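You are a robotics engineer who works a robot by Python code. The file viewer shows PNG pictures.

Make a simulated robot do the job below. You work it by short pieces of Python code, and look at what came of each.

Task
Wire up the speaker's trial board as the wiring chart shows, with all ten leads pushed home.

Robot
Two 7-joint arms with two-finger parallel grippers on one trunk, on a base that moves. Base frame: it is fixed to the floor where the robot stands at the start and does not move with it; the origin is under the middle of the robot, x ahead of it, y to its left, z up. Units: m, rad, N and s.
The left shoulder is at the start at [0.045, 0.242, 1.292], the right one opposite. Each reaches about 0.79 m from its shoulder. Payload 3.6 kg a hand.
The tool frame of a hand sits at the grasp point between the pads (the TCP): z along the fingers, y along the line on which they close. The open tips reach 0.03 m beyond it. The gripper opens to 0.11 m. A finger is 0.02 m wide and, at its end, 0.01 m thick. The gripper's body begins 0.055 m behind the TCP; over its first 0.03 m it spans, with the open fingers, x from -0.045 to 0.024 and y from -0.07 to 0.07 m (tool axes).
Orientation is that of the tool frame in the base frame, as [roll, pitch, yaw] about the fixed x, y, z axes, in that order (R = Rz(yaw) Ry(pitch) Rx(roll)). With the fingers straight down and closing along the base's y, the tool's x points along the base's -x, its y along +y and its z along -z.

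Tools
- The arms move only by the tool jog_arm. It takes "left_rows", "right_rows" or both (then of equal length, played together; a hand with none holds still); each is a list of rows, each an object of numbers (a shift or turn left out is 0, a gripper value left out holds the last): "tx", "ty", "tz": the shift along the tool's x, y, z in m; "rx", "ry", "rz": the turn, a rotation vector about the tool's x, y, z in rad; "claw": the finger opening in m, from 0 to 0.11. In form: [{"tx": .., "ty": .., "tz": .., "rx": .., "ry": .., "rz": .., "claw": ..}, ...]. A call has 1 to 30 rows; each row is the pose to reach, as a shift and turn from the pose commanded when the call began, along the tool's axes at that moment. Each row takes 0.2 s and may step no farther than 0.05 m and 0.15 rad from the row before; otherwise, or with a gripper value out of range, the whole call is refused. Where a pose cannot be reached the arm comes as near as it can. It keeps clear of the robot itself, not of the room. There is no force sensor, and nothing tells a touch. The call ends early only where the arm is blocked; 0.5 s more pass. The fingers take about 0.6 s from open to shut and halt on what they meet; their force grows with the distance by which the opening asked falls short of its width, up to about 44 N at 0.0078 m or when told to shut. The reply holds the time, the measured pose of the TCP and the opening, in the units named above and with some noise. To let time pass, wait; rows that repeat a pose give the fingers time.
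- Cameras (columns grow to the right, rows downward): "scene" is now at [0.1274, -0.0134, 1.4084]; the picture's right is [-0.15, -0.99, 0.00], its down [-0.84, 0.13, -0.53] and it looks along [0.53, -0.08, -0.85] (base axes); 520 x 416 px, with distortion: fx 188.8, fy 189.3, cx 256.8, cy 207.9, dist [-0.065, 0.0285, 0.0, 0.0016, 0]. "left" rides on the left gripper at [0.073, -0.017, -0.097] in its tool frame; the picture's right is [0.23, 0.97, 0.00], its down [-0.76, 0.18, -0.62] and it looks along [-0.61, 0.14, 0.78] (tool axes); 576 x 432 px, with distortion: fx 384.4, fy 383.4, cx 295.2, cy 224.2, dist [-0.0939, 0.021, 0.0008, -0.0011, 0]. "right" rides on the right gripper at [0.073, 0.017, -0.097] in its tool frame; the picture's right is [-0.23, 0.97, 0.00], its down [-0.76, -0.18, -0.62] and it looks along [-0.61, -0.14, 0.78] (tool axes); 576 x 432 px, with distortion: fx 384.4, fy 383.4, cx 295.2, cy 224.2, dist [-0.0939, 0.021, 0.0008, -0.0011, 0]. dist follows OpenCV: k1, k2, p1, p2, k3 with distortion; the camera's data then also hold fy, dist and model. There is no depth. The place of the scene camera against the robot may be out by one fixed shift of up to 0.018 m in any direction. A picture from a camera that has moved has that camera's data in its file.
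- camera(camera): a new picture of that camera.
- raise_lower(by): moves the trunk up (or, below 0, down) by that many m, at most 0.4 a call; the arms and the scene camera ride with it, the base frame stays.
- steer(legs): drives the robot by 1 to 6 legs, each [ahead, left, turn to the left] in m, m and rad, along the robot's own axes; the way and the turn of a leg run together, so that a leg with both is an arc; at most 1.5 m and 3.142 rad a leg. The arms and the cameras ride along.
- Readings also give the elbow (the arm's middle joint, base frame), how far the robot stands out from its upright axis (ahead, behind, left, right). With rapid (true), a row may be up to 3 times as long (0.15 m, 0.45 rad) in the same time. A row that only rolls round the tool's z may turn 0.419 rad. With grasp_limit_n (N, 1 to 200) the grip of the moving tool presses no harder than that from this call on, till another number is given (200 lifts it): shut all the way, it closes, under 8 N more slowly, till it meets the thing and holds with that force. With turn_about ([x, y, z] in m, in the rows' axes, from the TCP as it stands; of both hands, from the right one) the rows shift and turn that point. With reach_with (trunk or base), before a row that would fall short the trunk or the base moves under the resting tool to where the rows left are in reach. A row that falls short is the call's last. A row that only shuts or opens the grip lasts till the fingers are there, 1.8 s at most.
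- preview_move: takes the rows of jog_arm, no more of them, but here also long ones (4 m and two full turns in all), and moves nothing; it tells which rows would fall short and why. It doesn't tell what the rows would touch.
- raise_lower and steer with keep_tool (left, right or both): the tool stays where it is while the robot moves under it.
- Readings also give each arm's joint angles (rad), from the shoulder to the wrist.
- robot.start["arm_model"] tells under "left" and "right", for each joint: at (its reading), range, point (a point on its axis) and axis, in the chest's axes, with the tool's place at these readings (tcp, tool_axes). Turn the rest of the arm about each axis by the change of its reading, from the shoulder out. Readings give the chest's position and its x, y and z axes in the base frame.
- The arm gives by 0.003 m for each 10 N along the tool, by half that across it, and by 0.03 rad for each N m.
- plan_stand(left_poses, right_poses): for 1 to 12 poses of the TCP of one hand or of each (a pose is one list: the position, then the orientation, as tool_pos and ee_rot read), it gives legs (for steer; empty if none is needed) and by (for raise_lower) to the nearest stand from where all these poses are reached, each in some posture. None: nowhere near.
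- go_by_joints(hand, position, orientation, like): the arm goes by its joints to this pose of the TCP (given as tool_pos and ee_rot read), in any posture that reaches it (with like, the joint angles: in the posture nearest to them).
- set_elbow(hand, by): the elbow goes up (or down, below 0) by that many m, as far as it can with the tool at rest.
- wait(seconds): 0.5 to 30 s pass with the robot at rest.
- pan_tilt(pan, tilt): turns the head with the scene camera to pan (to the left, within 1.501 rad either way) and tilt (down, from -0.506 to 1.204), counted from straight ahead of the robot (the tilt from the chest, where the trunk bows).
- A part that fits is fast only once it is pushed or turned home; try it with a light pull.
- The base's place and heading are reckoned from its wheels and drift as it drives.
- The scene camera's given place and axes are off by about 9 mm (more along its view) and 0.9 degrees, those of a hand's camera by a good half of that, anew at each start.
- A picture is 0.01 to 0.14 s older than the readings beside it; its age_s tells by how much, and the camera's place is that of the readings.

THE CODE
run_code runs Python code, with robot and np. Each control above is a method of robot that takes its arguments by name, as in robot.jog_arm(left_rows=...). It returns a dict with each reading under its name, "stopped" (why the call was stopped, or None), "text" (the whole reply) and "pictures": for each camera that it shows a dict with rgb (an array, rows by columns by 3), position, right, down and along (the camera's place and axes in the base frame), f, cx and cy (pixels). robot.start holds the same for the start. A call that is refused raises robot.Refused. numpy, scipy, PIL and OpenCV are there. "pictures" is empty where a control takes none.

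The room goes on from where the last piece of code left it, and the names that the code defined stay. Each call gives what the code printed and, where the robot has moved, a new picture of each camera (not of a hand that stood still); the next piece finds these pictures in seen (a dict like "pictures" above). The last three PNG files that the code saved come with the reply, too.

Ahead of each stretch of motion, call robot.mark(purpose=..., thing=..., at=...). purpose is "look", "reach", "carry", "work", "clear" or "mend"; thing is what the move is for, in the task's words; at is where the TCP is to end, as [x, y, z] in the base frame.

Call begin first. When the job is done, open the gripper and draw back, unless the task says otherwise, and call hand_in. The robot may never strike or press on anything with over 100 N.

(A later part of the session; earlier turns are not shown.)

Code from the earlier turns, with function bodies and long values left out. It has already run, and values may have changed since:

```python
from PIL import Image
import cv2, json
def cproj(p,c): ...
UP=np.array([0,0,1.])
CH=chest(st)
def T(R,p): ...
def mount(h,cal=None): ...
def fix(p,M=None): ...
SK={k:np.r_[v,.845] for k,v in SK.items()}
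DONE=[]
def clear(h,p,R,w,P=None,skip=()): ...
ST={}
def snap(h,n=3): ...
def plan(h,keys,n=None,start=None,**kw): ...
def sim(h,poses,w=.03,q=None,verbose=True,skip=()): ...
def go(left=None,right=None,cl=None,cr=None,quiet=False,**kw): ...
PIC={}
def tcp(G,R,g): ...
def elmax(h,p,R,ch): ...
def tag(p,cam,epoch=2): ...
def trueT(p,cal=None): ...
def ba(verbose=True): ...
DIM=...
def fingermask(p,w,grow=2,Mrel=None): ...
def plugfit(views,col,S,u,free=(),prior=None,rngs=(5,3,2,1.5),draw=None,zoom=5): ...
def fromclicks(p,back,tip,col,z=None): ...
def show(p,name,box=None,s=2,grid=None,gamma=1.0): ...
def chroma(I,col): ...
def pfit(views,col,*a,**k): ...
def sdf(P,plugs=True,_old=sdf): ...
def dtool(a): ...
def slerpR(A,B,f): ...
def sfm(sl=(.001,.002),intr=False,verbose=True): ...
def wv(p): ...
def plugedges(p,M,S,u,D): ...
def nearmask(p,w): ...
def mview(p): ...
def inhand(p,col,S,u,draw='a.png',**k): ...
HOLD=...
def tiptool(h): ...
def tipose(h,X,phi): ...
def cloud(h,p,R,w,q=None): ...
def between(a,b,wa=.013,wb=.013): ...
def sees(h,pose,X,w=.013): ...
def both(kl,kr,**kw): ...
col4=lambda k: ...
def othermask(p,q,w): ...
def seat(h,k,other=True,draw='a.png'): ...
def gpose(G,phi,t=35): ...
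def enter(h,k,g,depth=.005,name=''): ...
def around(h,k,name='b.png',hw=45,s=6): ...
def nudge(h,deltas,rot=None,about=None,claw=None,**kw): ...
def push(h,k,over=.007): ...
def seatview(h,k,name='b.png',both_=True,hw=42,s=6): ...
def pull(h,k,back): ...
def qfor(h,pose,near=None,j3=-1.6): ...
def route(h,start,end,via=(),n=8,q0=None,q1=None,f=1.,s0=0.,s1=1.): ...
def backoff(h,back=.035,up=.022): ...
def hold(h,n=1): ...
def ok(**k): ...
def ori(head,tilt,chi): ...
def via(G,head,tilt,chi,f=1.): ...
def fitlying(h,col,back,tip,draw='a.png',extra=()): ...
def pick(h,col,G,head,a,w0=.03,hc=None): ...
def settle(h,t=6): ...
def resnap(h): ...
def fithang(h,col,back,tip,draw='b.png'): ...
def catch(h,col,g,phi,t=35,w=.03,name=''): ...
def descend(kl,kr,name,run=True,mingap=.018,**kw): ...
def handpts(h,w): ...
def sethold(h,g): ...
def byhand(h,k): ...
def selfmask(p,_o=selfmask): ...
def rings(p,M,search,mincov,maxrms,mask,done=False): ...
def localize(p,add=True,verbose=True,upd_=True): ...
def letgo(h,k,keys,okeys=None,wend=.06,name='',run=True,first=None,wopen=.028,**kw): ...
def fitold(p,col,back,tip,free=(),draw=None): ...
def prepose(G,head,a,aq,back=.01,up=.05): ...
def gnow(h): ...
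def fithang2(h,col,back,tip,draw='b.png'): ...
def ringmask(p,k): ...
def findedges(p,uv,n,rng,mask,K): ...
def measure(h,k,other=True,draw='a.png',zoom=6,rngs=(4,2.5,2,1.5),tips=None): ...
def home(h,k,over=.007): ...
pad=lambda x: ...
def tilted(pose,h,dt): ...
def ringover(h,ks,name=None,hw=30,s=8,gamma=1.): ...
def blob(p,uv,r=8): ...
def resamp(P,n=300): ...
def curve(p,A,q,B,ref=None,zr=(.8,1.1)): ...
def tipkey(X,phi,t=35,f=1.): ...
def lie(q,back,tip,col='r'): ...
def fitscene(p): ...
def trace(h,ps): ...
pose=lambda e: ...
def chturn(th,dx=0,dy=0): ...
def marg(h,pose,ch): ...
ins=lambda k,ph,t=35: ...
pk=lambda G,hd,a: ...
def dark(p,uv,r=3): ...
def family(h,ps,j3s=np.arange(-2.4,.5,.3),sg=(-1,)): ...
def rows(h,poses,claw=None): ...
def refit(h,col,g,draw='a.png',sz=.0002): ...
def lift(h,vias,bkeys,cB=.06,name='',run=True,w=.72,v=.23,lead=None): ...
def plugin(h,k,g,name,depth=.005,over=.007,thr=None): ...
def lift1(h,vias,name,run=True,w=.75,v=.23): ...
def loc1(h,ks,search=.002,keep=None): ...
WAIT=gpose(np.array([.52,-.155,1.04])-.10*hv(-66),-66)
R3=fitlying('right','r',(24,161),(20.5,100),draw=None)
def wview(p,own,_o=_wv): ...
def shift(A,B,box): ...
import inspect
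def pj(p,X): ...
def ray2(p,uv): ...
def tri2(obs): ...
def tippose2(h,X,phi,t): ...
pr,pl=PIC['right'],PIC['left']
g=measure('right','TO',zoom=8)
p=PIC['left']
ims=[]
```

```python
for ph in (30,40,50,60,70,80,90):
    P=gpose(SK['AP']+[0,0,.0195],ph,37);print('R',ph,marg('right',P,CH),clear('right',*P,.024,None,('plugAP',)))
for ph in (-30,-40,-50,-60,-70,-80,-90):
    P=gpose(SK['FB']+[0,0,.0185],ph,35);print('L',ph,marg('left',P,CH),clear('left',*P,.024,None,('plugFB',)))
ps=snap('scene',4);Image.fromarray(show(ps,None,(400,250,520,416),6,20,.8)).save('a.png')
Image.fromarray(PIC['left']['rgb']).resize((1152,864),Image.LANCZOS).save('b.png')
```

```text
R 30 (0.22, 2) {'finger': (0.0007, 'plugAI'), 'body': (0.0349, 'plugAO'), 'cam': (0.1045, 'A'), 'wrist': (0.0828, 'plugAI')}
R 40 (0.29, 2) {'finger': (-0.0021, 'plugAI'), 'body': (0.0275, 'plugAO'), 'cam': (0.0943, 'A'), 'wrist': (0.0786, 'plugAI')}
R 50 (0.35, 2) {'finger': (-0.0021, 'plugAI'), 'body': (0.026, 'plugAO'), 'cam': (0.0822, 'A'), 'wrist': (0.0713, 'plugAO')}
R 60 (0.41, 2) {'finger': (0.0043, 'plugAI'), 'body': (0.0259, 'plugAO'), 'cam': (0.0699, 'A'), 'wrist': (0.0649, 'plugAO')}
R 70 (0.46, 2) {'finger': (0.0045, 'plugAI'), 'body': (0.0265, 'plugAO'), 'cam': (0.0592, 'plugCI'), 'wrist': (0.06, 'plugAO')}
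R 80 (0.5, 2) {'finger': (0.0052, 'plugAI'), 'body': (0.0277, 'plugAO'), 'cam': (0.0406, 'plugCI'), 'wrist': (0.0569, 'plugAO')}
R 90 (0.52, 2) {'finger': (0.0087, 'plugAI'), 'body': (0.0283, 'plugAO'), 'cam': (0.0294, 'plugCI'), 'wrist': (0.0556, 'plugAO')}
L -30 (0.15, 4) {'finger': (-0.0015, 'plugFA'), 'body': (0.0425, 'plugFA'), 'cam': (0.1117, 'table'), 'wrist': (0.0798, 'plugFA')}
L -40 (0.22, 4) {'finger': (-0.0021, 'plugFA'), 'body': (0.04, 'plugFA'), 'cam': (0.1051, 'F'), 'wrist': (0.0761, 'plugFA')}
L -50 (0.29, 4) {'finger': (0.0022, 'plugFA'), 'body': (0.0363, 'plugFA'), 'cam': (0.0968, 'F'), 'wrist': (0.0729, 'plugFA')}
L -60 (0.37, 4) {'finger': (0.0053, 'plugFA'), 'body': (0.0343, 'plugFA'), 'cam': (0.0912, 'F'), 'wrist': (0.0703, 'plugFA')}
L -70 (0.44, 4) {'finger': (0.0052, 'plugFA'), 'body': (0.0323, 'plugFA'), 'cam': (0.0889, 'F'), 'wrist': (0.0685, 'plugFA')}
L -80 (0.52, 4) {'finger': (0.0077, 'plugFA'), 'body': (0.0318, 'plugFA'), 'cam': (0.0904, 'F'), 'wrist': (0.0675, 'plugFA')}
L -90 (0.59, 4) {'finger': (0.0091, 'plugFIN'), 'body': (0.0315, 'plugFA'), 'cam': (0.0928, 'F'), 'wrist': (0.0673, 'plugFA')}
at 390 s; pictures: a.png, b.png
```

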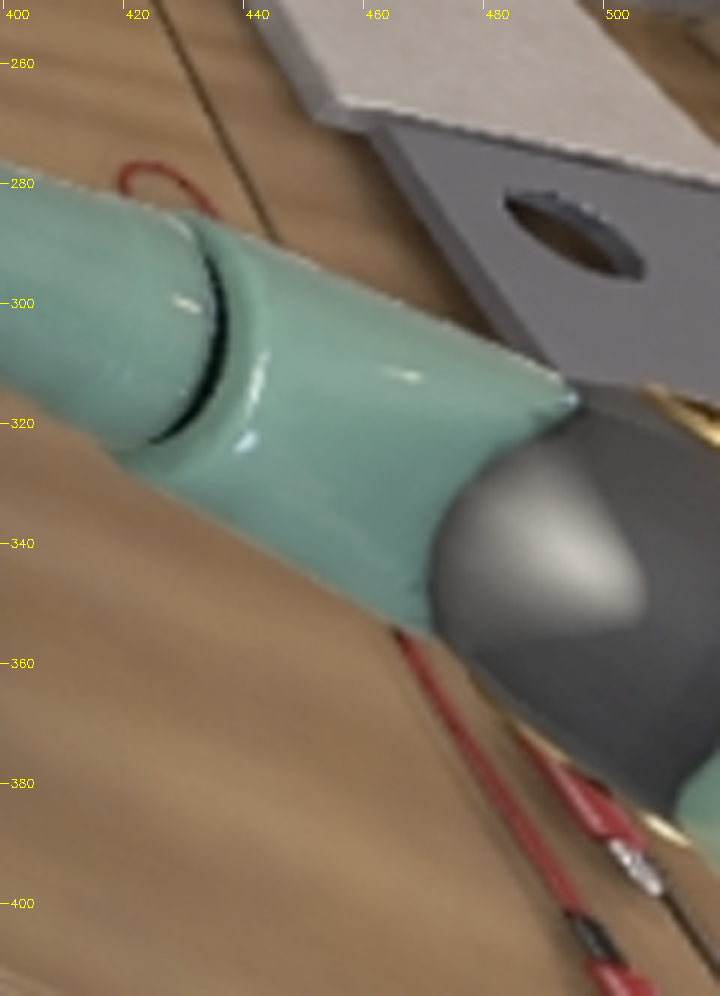

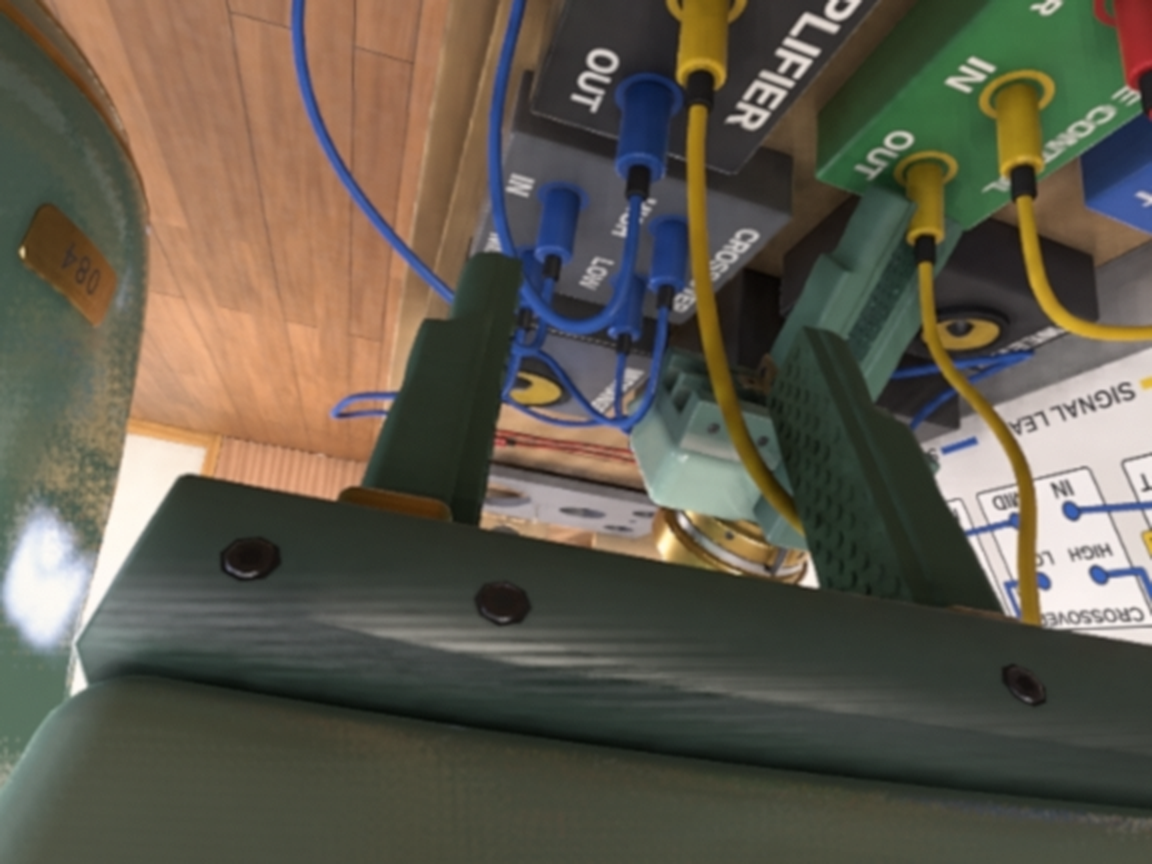

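```python
G3=R3['S']-.020*R3['u'];G3[2]=.8056;hd3=185.4
PRE=prepose(G3+np.array([0,.006,0]),hd3,53.5,38)
pR,RR=ST['right']['p'],ST['right']['R']
kr=[(pR+[0,-.012,.045],RR,.6),via((.525,-.22,1.02),95,36,262),via((.51,-.47,1.02),130,18,222),via((.465,-.66,.92),180,32,190),PRE+(.7,)]
pL,RL=ST['left']['p'],ST['left']['R']
BK=gpose((.44,.03,1.04),-76)
kl=[(pL-RL[:,2]*.05+[0,.025,0],RL),BK]
a=plan('left',kl,v=.12,sm=.2);sim('left',a,w=.055)
letgo('right','TO',kr,name='last red lead',run=False,wend=.045,v=.2)
M=T(PRE[1],PRE[0])@mount('right');print([cproj(pr,(X-M[:3,3])@M[:3,:3]).round() for X in(R3['tip'],R3['S'],R3['S']-.027*R3['u'])])
from PIL import ImageDraw
Image.fromarray((fingermask(pr,.045)*255).astype(np.uint8)).save('a.png')
```

```text
left n 10 err 0.0002 dq 0.08 margin 0.16 q [ 0.77  1.06 -0.33  2.14  2.45 -1.98 -0.  ] el [0.18 0.26 1.08] {'finger': (0.0627, 'plugAI', 0), 'body': (0.1285, 'plugFC', 0), 'cam': (0.1262, 'plugFA', 0), 'wrist': (0.1578, 'plugFC', 0), 'arm': (0.0682, 'sill', 9)}
right n 24 err 0.0002 dq 0.15 margin 0.30 q [ 1.42  1.4  -1.77  1.75  2.44 -2.1   1.17] el [ 0.35 -0.78  1.16] {'finger': (0.0071, 'T', 0), 'body': (0.0072, 'plugTW', 0), 'cam': (0.0074, 'plugCL', 0), 'wrist': (0.0143, 'plugWO', 0), 'arm': (0.0312, 'plugWO', 0)}
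hands min gap (0.096, 2) max grip distance 0.608
[array([280., 119.]), array([284., 136.]), array([293., 188.])]
at 390 s; pictures: scene, a.png
```

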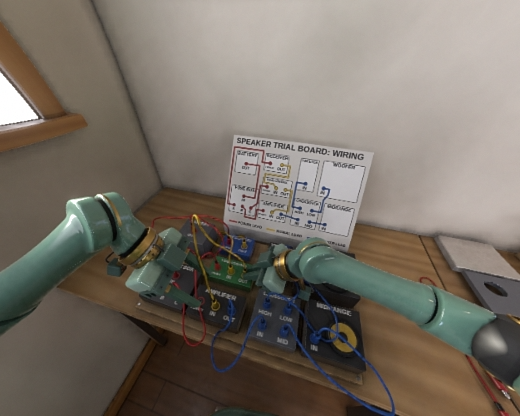

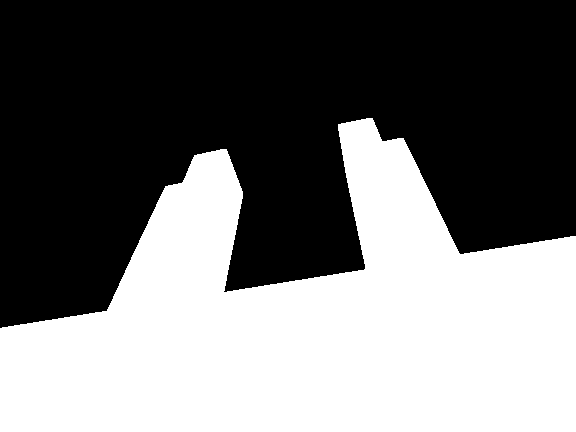

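```python
b=hold('right')+plan('right',kr,v=.2,sm=.18);n=len(b)
cw=[.028]*5+list(np.linspace(.028,.045,n-5))
a=hold('left',3)+plan('left',kl,v=.1,sm=.2)
if ok(left=a+[a[-1]]*(n-len(a)),right=b):
    DONE.append('TO');HOLD['right']=None
    robot.mark(purpose='reach',thing='last red lead',at=PRE[0].tolist())
    go(left=a,right=b,cr=cw)
    localize(PIC['left']);localize(PIC['right'])
    gR=refit('right','r',R3)
ps=snap('scene',4);Image.fromarray(show(ps,None,(100,170,320,370),5,20,.8)).save('b.png')
```

```text
left t 395.7 p [0.4353 0.0416 1.0584] err mm [-1.6 -0.7  0.4] rot mrad [-4.8  1.6 -5.7] w 0.0551 q [ 0.78  1.07 -0.34  2.14  2.46 -1.97 -0.  ] el [0.18 0.26 1.08] rd [-0.2 -0.9  1.1]
right t 395.7 p [ 0.4647 -0.6745  0.879 ] err mm [-0.6 -2.  -0.2] rot mrad [ 4.7 14.  -0.9] w 0.0454 q [ 1.38  1.4  -1.72  1.75  2.46 -2.13  1.18] el [ 0.35 -0.78  1.16] rd [-2.5  0.6  0.2]
["left joints allow a turn about the tool's z of: [3.665, -3.316]", "right joints allow a turn about the tool's z of: [1.92, -4.189]"]
left loc ['AI', 'TP', 'TI', 'RP', 'RO', 'CI', 'TW'] [ 1.9 -0.7  0.7 -0.2 -0.1  0.6] px [0.65 0.13 0.17 0.04 0.05 0.25 0.12]
right loc [] [0. 0. 0. 0. 0. 0.] px []
S [ 0.4257 -0.6816  0.8058] G [ 0.4456 -0.6801  0.8058] head 184.3 [(51, 0.26)]
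at 396 s; pictures: scene, right, left, a.png, b.png
```

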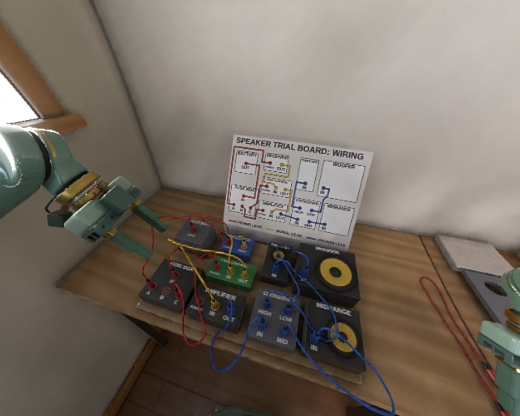

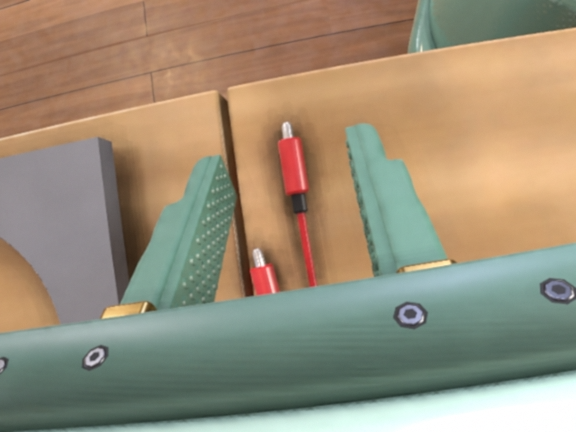

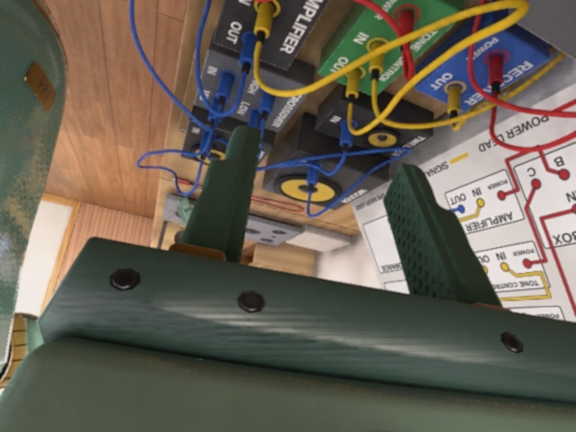

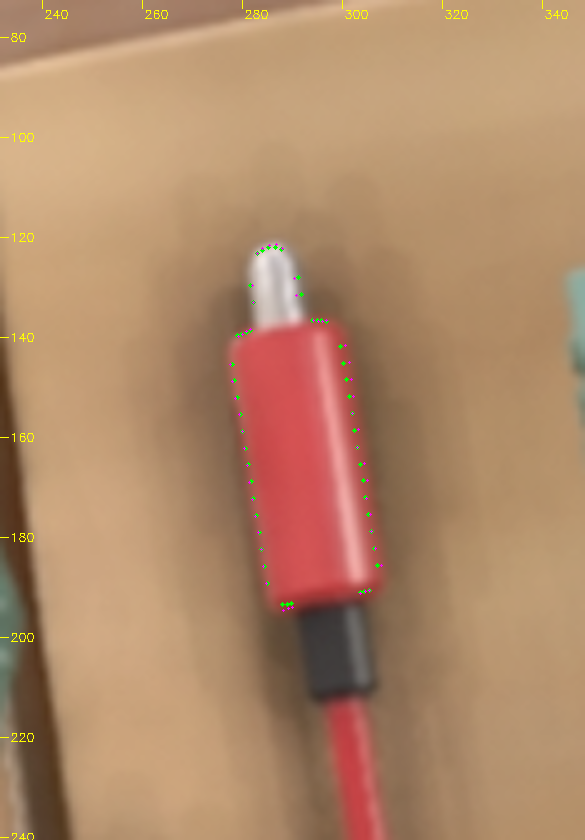

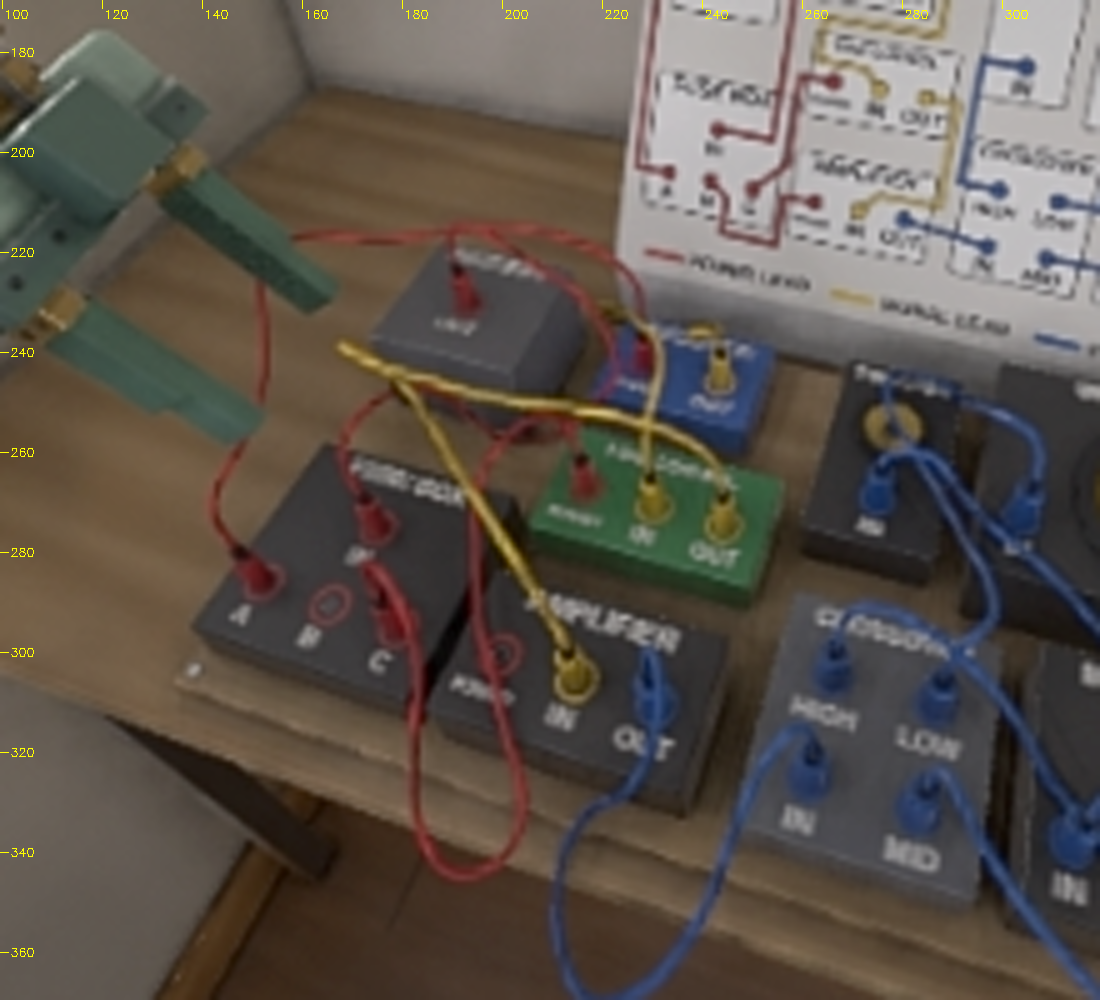

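```python
psA=ps;plA=PIC['left']
robot.mark(purpose='reach',thing='last red lead',at=gR['G'].tolist())
gi=pick('right','r',gR['G'],gR['head'],53.5,w0=.028)
print(HOLD['right'])
```

```text
right n 7 err 0.0001 dq 0.11 margin 0.23 q [ 1.27  1.17 -1.81  1.39  2.63 -2.24  1.12] el [ 0.4  -0.75  1.12] {'finger': (0.2174, 'M', 0), 'body': (0.1865, 'M', 2), 'cam': (0.2267, 'M', 6), 'wrist': (0.1983, 'O', 6), 'arm': (0.1963, 'O', 6)}
right t 397.9 p [ 0.4635 -0.6784  0.8279] err mm [1.2 0.5 1. ] rot mrad [-0.6 -1.  -0.3] w 0.01 q [ 1.3   1.17 -1.86  1.41  2.62 -2.21  1.11] el [ 0.4  -0.75  1.12] rd [-2.9 -0.1 -0. ]
["right joints allow a turn about the tool's z of: [2.094, -4.538]"]
{'S': array([ 0.005 , -0.0001,  0.0426]), 'u': array([ 0.6539, -0.0027,  0.7566]), 'D': {}, 'sd': array([0.39, 0.17, 0.92]), 'res': [(34, 0.28)], 'tip': array([ 0.0111, -0.0001,  0.0496]), 'ang': 40.8}
planned [0.0046 0.     0.0416]
{'col': 'r', 'S': array([ 0.005 , -0.    ,  0.0426]), 'u': array([ 0.6539, -0.    ,  0.7566])}
at 398 s; pictures: scene, right, a.png
```

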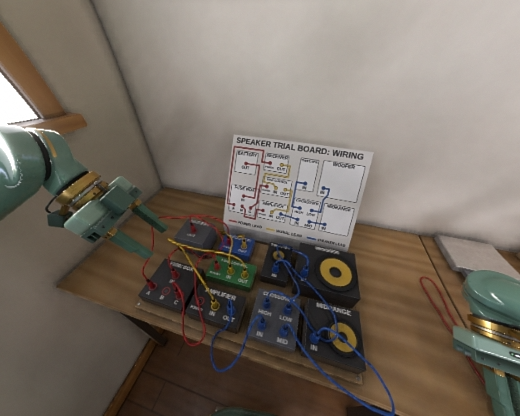

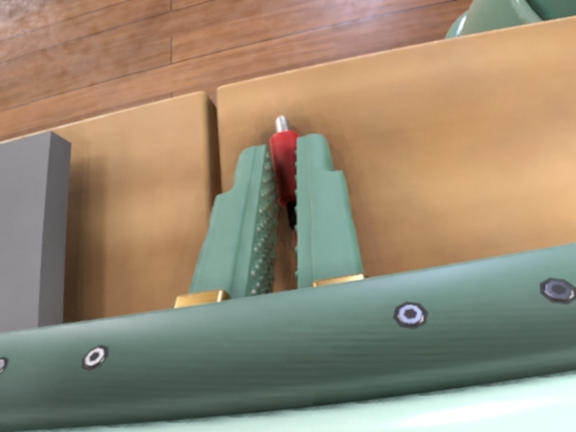

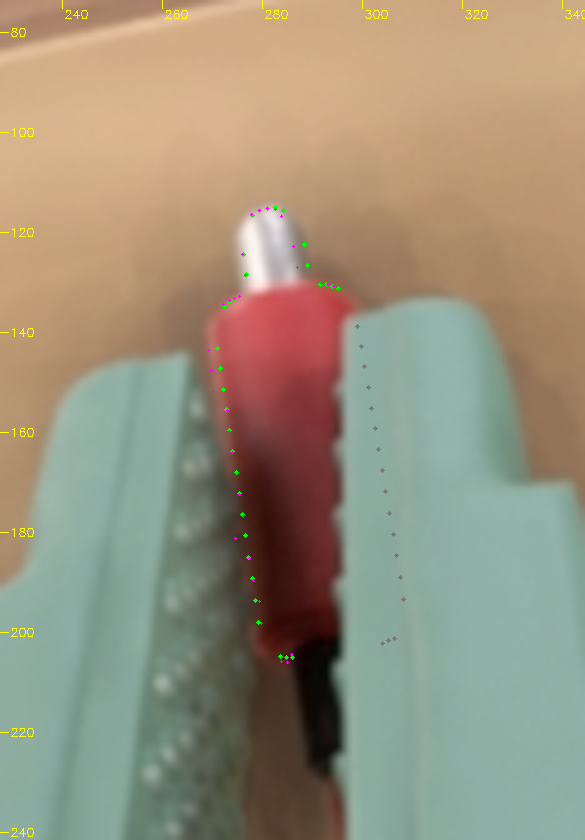

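```python
import linecache
ks=[k for k in linecache.cache if str(k).startswith('code')]
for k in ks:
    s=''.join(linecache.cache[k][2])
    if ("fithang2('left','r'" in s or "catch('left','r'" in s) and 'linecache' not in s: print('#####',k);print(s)
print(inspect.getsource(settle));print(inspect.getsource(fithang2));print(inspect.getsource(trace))
vias=[via((.475,-.665,.91),-176,32,-166,1),via((.53,-.635,1.02),50,8,-156),via((.575,-.60,1.19),32,33,-149),via((.58,-.52,1.42),30,46,-147),gpose((.505,-.195,1.44),40,42)+(.85,)]
p0,R0=ST['right']['p'],ST['right']['R'];trace('right',plan('right',[(p0+[0,0,.025],R0,.6)]+vias,w=.75,v=.23))
lift1('right',vias,'',run=False)
```

```text
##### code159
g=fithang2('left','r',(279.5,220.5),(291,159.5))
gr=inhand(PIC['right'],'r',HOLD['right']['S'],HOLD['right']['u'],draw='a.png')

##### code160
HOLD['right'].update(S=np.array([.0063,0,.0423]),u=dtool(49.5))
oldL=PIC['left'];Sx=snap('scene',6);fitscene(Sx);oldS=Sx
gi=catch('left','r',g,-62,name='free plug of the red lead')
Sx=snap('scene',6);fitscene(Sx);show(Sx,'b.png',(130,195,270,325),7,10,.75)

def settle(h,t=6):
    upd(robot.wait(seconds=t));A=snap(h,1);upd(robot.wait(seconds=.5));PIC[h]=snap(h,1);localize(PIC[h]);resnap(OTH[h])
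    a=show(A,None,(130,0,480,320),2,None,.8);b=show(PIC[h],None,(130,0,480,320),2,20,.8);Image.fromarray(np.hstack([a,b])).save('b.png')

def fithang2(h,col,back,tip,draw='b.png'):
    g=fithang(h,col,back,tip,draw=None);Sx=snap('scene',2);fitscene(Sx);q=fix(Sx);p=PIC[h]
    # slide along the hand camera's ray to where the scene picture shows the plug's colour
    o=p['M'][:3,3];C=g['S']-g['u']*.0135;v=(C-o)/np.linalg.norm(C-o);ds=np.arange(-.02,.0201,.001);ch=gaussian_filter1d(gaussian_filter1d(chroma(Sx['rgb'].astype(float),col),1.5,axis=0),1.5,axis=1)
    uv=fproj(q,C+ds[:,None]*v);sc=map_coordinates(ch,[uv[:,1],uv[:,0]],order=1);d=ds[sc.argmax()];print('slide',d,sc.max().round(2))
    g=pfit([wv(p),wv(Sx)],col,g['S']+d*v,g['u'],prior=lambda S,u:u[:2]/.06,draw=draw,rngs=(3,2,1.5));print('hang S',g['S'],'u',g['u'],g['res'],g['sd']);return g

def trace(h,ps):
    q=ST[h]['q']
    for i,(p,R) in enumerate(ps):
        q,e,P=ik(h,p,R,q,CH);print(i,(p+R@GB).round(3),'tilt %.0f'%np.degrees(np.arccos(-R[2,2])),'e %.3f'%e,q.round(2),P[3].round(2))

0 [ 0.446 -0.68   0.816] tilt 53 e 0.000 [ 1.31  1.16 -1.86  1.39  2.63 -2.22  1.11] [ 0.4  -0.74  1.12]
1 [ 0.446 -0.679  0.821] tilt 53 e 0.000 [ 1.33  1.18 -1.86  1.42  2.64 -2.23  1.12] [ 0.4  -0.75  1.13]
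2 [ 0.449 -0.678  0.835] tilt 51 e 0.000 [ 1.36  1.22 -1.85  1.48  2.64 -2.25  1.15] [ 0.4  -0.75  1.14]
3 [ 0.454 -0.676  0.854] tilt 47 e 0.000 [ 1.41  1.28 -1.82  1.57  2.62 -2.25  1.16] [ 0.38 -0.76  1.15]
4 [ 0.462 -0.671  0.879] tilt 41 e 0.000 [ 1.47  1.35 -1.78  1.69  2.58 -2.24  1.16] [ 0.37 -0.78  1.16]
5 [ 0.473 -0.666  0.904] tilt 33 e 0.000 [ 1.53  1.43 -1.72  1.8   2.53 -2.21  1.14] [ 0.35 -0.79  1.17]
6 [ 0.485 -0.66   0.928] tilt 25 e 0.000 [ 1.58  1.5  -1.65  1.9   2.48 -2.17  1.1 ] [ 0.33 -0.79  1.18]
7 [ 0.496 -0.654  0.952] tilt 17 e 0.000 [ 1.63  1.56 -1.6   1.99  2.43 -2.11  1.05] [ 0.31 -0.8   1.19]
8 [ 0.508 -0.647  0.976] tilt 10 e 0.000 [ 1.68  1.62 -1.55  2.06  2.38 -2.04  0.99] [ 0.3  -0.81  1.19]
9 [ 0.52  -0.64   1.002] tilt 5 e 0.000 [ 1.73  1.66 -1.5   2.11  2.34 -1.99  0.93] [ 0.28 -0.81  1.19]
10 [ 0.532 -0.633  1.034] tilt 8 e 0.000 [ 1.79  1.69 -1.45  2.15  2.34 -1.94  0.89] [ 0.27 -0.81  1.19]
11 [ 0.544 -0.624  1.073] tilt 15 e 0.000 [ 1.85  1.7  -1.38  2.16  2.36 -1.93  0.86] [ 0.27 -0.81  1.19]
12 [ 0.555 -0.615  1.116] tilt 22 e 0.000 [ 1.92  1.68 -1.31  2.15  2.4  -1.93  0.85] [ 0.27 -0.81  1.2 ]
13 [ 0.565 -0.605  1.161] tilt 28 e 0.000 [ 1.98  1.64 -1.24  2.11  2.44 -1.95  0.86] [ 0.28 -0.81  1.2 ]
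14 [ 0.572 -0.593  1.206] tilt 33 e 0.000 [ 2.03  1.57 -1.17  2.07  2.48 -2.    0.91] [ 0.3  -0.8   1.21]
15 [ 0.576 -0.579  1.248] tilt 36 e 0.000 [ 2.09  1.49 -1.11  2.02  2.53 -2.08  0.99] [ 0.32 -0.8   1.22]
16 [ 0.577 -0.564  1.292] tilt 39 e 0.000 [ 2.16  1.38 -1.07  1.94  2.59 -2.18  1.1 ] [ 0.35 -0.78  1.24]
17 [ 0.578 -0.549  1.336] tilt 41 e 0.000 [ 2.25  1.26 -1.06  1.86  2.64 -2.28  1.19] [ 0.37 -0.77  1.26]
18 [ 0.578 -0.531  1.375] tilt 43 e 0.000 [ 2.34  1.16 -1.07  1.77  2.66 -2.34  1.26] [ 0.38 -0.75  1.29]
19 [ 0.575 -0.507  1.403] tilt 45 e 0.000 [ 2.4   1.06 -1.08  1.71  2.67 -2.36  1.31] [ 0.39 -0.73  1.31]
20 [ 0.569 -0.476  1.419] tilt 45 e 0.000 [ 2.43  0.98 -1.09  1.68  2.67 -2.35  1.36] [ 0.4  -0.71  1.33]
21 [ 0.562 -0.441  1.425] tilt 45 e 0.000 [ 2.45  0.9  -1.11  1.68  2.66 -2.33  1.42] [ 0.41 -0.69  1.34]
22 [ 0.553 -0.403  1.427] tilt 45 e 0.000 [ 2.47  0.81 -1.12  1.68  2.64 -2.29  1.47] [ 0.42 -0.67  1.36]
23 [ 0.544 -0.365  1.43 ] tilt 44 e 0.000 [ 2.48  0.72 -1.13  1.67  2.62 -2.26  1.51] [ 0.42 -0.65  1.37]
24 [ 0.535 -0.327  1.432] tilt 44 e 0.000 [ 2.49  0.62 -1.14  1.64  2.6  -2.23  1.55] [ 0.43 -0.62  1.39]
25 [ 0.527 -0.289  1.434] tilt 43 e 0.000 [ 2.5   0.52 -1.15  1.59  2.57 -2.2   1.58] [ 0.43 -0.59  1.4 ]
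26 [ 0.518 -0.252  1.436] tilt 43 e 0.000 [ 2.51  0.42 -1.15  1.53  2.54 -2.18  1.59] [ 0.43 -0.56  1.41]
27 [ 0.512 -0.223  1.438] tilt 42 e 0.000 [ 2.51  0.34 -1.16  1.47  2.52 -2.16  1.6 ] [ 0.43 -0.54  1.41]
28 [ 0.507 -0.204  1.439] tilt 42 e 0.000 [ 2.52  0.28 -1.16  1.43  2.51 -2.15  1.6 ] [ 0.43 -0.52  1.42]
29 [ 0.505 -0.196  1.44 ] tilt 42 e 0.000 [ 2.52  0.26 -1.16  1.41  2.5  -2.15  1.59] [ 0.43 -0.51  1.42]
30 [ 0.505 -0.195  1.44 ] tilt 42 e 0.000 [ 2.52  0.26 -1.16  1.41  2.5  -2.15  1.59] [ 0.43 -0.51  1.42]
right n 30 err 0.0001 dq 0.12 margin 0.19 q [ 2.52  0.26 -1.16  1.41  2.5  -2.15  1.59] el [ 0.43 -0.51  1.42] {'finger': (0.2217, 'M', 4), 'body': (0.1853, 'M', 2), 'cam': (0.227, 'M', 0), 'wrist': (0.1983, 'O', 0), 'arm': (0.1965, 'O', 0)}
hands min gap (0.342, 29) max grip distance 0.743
at 398 s; pictures: scene
```

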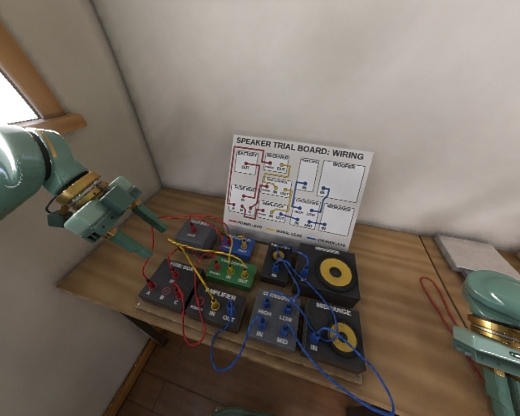

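```python
b=plan('right',[(p0+[0,0,.025],R0,.6)]+vias,n=30,w=.75,v=.23)
a=plan('left',[WAIT],v=.08,sm=.25);a=hold('left',26-len(a))+a
sim('left',a,w=.055);between(a,b,.055,.013)
if ok(left=a+[a[-1]]*4,right=b):
    robot.mark(purpose='carry',thing='red lead (fuse B to amplifier POWER)',at=b[-1][0].tolist())
    go(left=a,right=b);settle('left',5)
```

```text
left n 26 err 0.0002 dq 0.06 margin 0.30 q [ 0.98  0.79 -0.57  2.21  2.15 -1.93  0.42] el [0.26 0.22 1.05] {'finger': (0.1341, 'plugAI', 24), 'body': (0.1908, 'plugBO', 21), 'cam': (0.1942, 'sill', 0), 'wrist': (0.1628, 'sill', 0), 'arm': (0.0693, 'sill', 0)}
hands min gap (0.261, 29) max grip distance 0.743
left t 404.3 p [ 0.4752 -0.0486  1.0554] err mm [ 1.   3.5 -2.6] rot mrad [ 8.2 -0.4 -0.7] w 0.0551 q [ 0.98  0.8  -0.58  2.21  2.14 -1.92  0.41] el [0.26 0.22 1.06] rd [ 0.2 -2.8  1. ]
right t 404.3 p [ 0.4914 -0.2014  1.4539] err mm [-2.3  3.1 -2.4] rot mrad [-2.7 -2.6 -4.1] w 0.01 q [ 2.53  0.26 -1.18  1.43  2.5  -2.12  1.6 ] el [ 0.43 -0.52  1.42] rd [-1.3 -2.  -0.4]
["left joints allow a turn about the tool's z of: [4.014, -2.793]", "right joints allow a turn about the tool's z of: [1.745, -5.061]"]
left loc ['RO', 'CH', 'TW', 'WO'] [ 1.1 -3.1  1.6 -0.1 -1.  -0.9] px [0.03 0.18 0.01 0.32]
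at 411 s; pictures: scene, right, left, b.png
```

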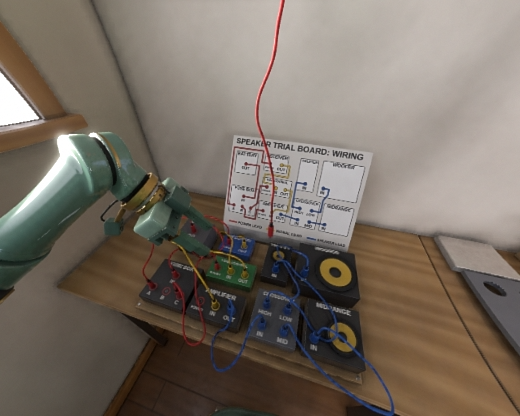

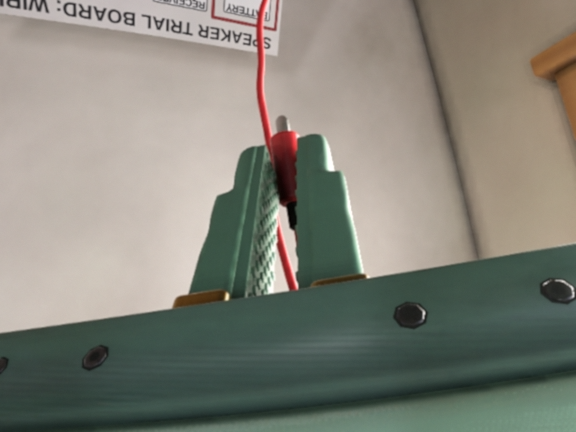

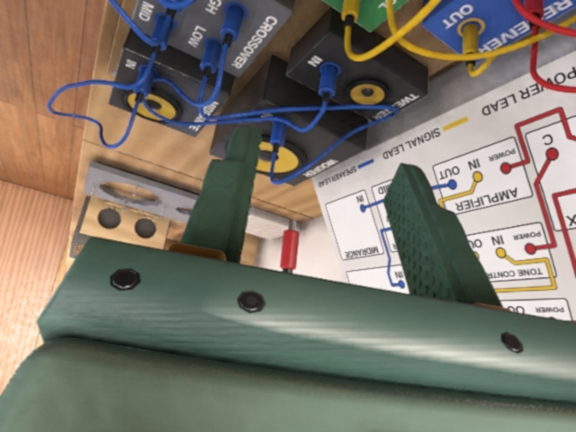

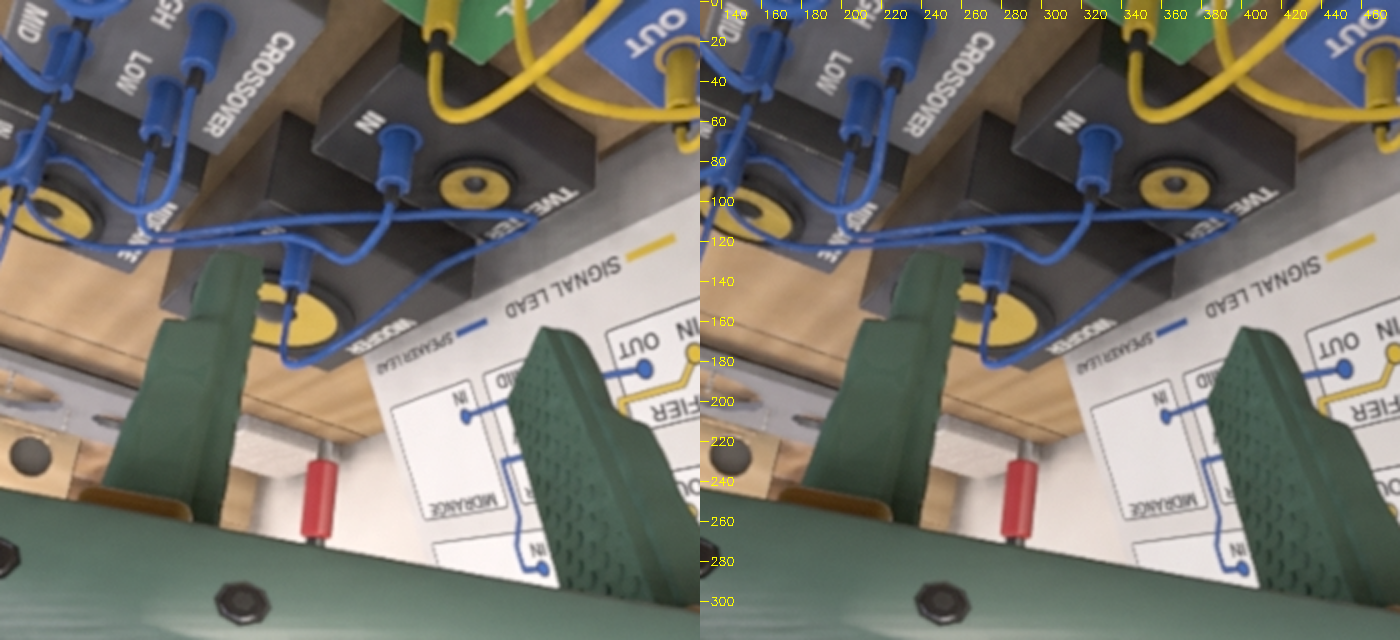

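```python
g=fithang2('left','r',(288,267),(293,219))
gr=inhand(PIC['right'],'r',HOLD['right']['S'],HOLD['right']['u'],draw='a.png')
```

```text
hang S [ 0.5418 -0.1787  1.0255] u [-0.1072  0.0805 -0.991 ] [(41, 0.07)] [1.26 2.   0.74]
scene 2 [ 0.7  1.6 -0.3 -0.7  0.4 -0.2]
slide 0.004000000000000021 1.09
hang S [ 0.545  -0.1835  1.0243] u [-0.0396 -0.0107 -0.9992] [(41, 0.07), (47, 0.1)] [0.2  0.26 0.11]
{'S': array([ 0.0056, -0.0001,  0.0409]), 'u': array([ 0.668 , -0.0013,  0.7441]), 'D': {}, 'sd': array([0.22, 0.11, 0.47]), 'res': [(32, 0.27)], 'tip': array([ 0.0118, -0.0001,  0.0479]), 'ang': 41.9}
at 411 s; pictures: b.png, a.png
```

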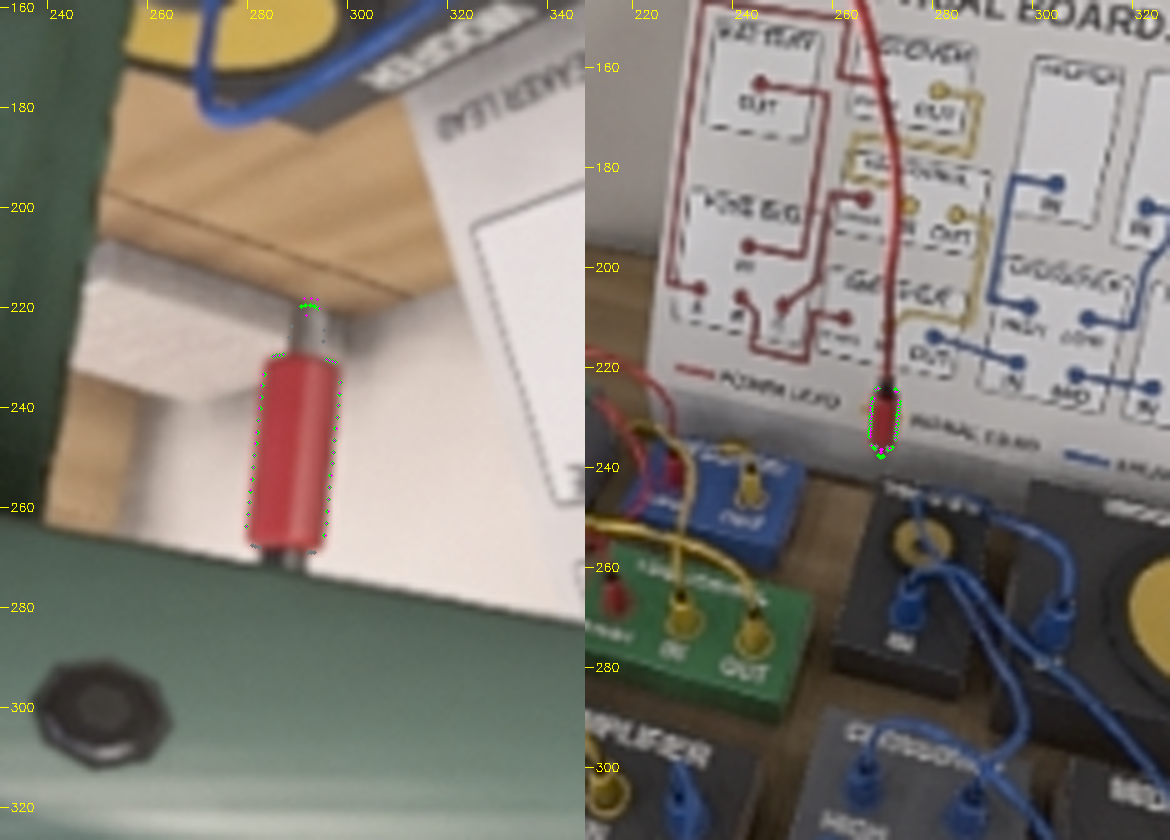

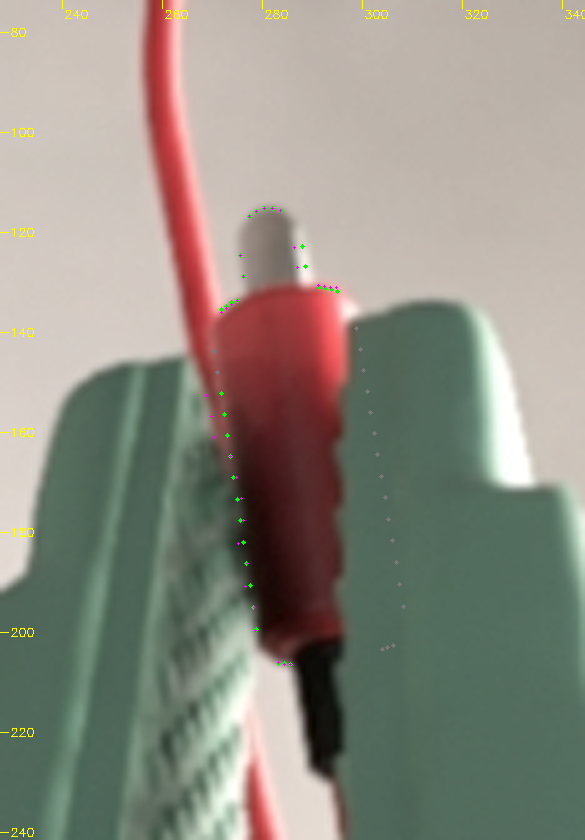

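```python
HOLD['right'].update(S=np.array([.0054,0,.0418]),u=dtool(49.5))
print(marg('left',gpose(g['S']+[0,0,.0185],-66),CH))
gi=catch('left','r',g,-66,name='free plug of the red lead')
Sx=snap('scene',6);fitscene(Sx);show(Sx,'b.png',(130,215,290,365),6,10,.75)
```

```text
(0.54, 4)
left n 10 err 0.0002 dq 0.06 margin 0.31 q [ 1.17  0.39 -0.81  1.95  1.93 -1.95  0.57] el [0.36 0.12 1.05] {'finger': (0.1345, 'plugAI', 0), 'body': (0.191, 'plugBO', 0), 'cam': (0.1952, 'plugFC', 2), 'wrist': (0.2326, 'plugFC', 0), 'arm': (0.1085, 'plugFA', 9)}
left t 413.9 p [ 0.5391 -0.1703  1.0593] err mm [-1.9  1.3 -1.6] rot mrad [-1.7 -0.7  7. ] w 0.0104 q [ 1.17  0.4  -0.82  1.97  1.93 -1.95  0.58] el [0.36 0.12 1.05] rd [-1.  -0.4  2.5]
["left joints allow a turn about the tool's z of: [4.014, -2.618]"]
left loc [] [0. 0. 0. 0. 0. 0.] px []
expected [0.0082 0.0007 0.0369] [ 0.5773 -0.0161  0.8164]
{'S': array([0.0108, 0.    , 0.0385]), 'u': array([ 0.5687, -0.0015,  0.8225]), 'D': {}, 'sd': array([0.48, 0.26, 1.13]), 'res': [(33, 0.27)], 'tip': array([0.0161, 0.    , 0.0461]), 'ang': 34.7}
scene 2 [ 0.5  1.7 -0.2 -0.7  0.4 -0.1]
at 414 s; pictures: scene, left, a.png, b.png
```

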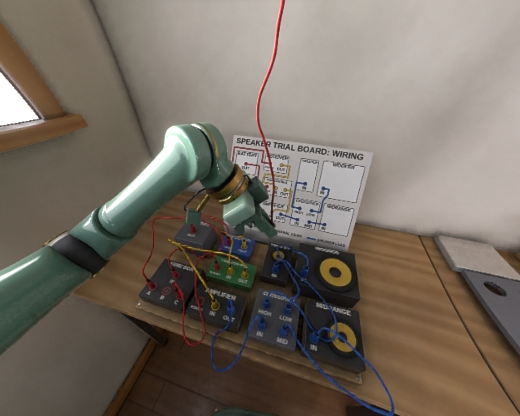

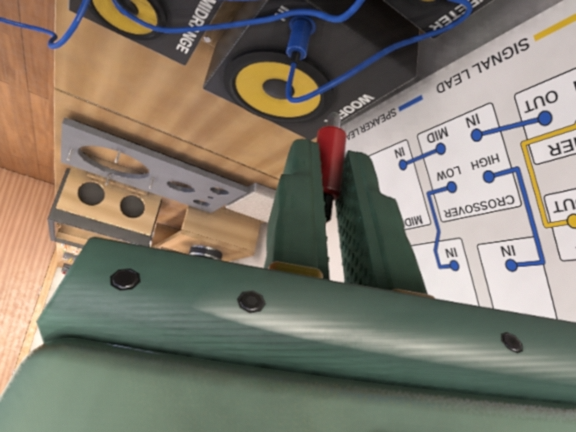

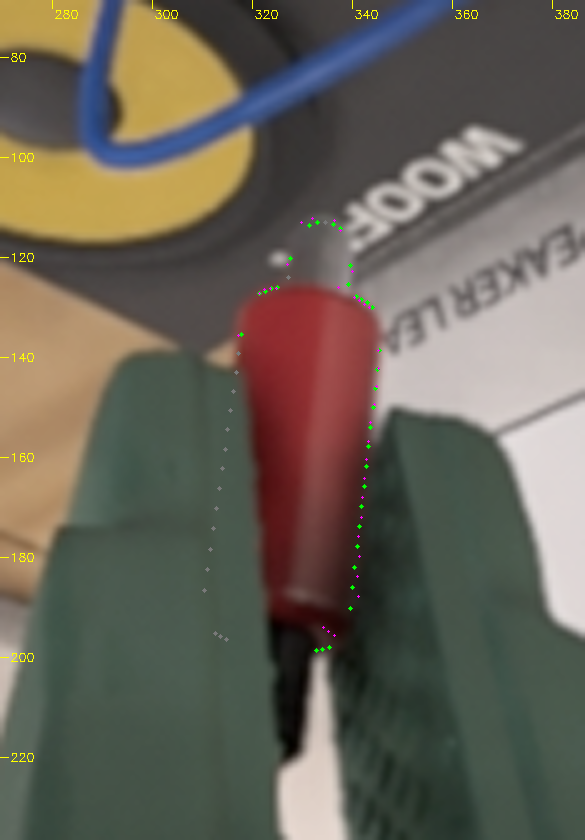

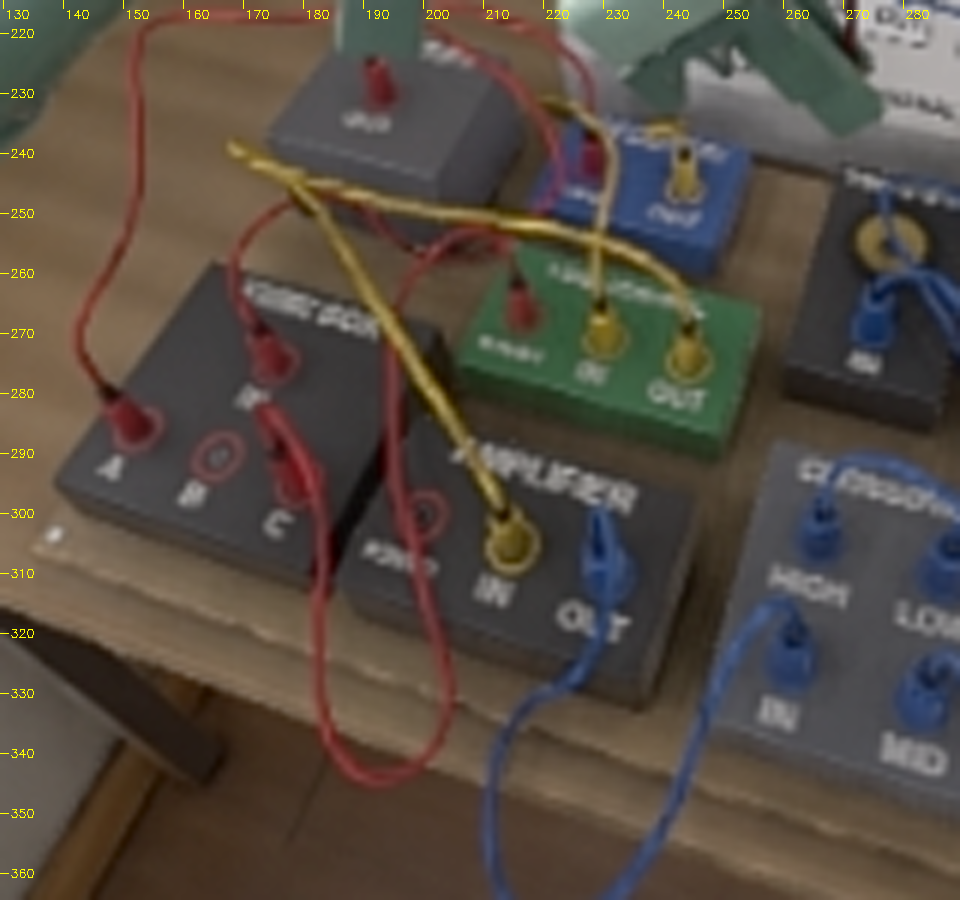

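```python
HOLD['left'].update(S=np.array([.0098,0,.039]),u=dtool(55.5))
q=fix(Sx);pl_=fix(plA,plA['M']);pr_=fix(pr,pr['M'])
print('yellow rel AP');curve(q,[(210,293),(205,285),(200,277),(195,268),(190,260),(185,252),(178,245),(170,240)],pl_,np.array([(258,45),(255,65),(262,85),(285,94),(320,88),(360,65),(400,42),(440,22),(480,8),(515,3),(525,10)],float),ref=SK['AP'])
Image.fromarray(show(pr,None,(330,80,576,280),5,20,.8)).save('a.png')
```

```text
yellow rel AP
(210, 293) [([4, -38, 63], 27)]
(205, 285) [([9, -27, 84], 50)]
(200, 277) [([17, -12, 95], 72)]
(195, 268) [([31, 8, 100], 110)]
(190, 260) [([50, 37, 90], 181)]
(185, 252) [([74, 72, 74], 284)]
(178, 245) [([84, 99, 79], 354)]
(170, 240) [([81, 117, 96], 390)]
at 414 s; pictures: a.png
```

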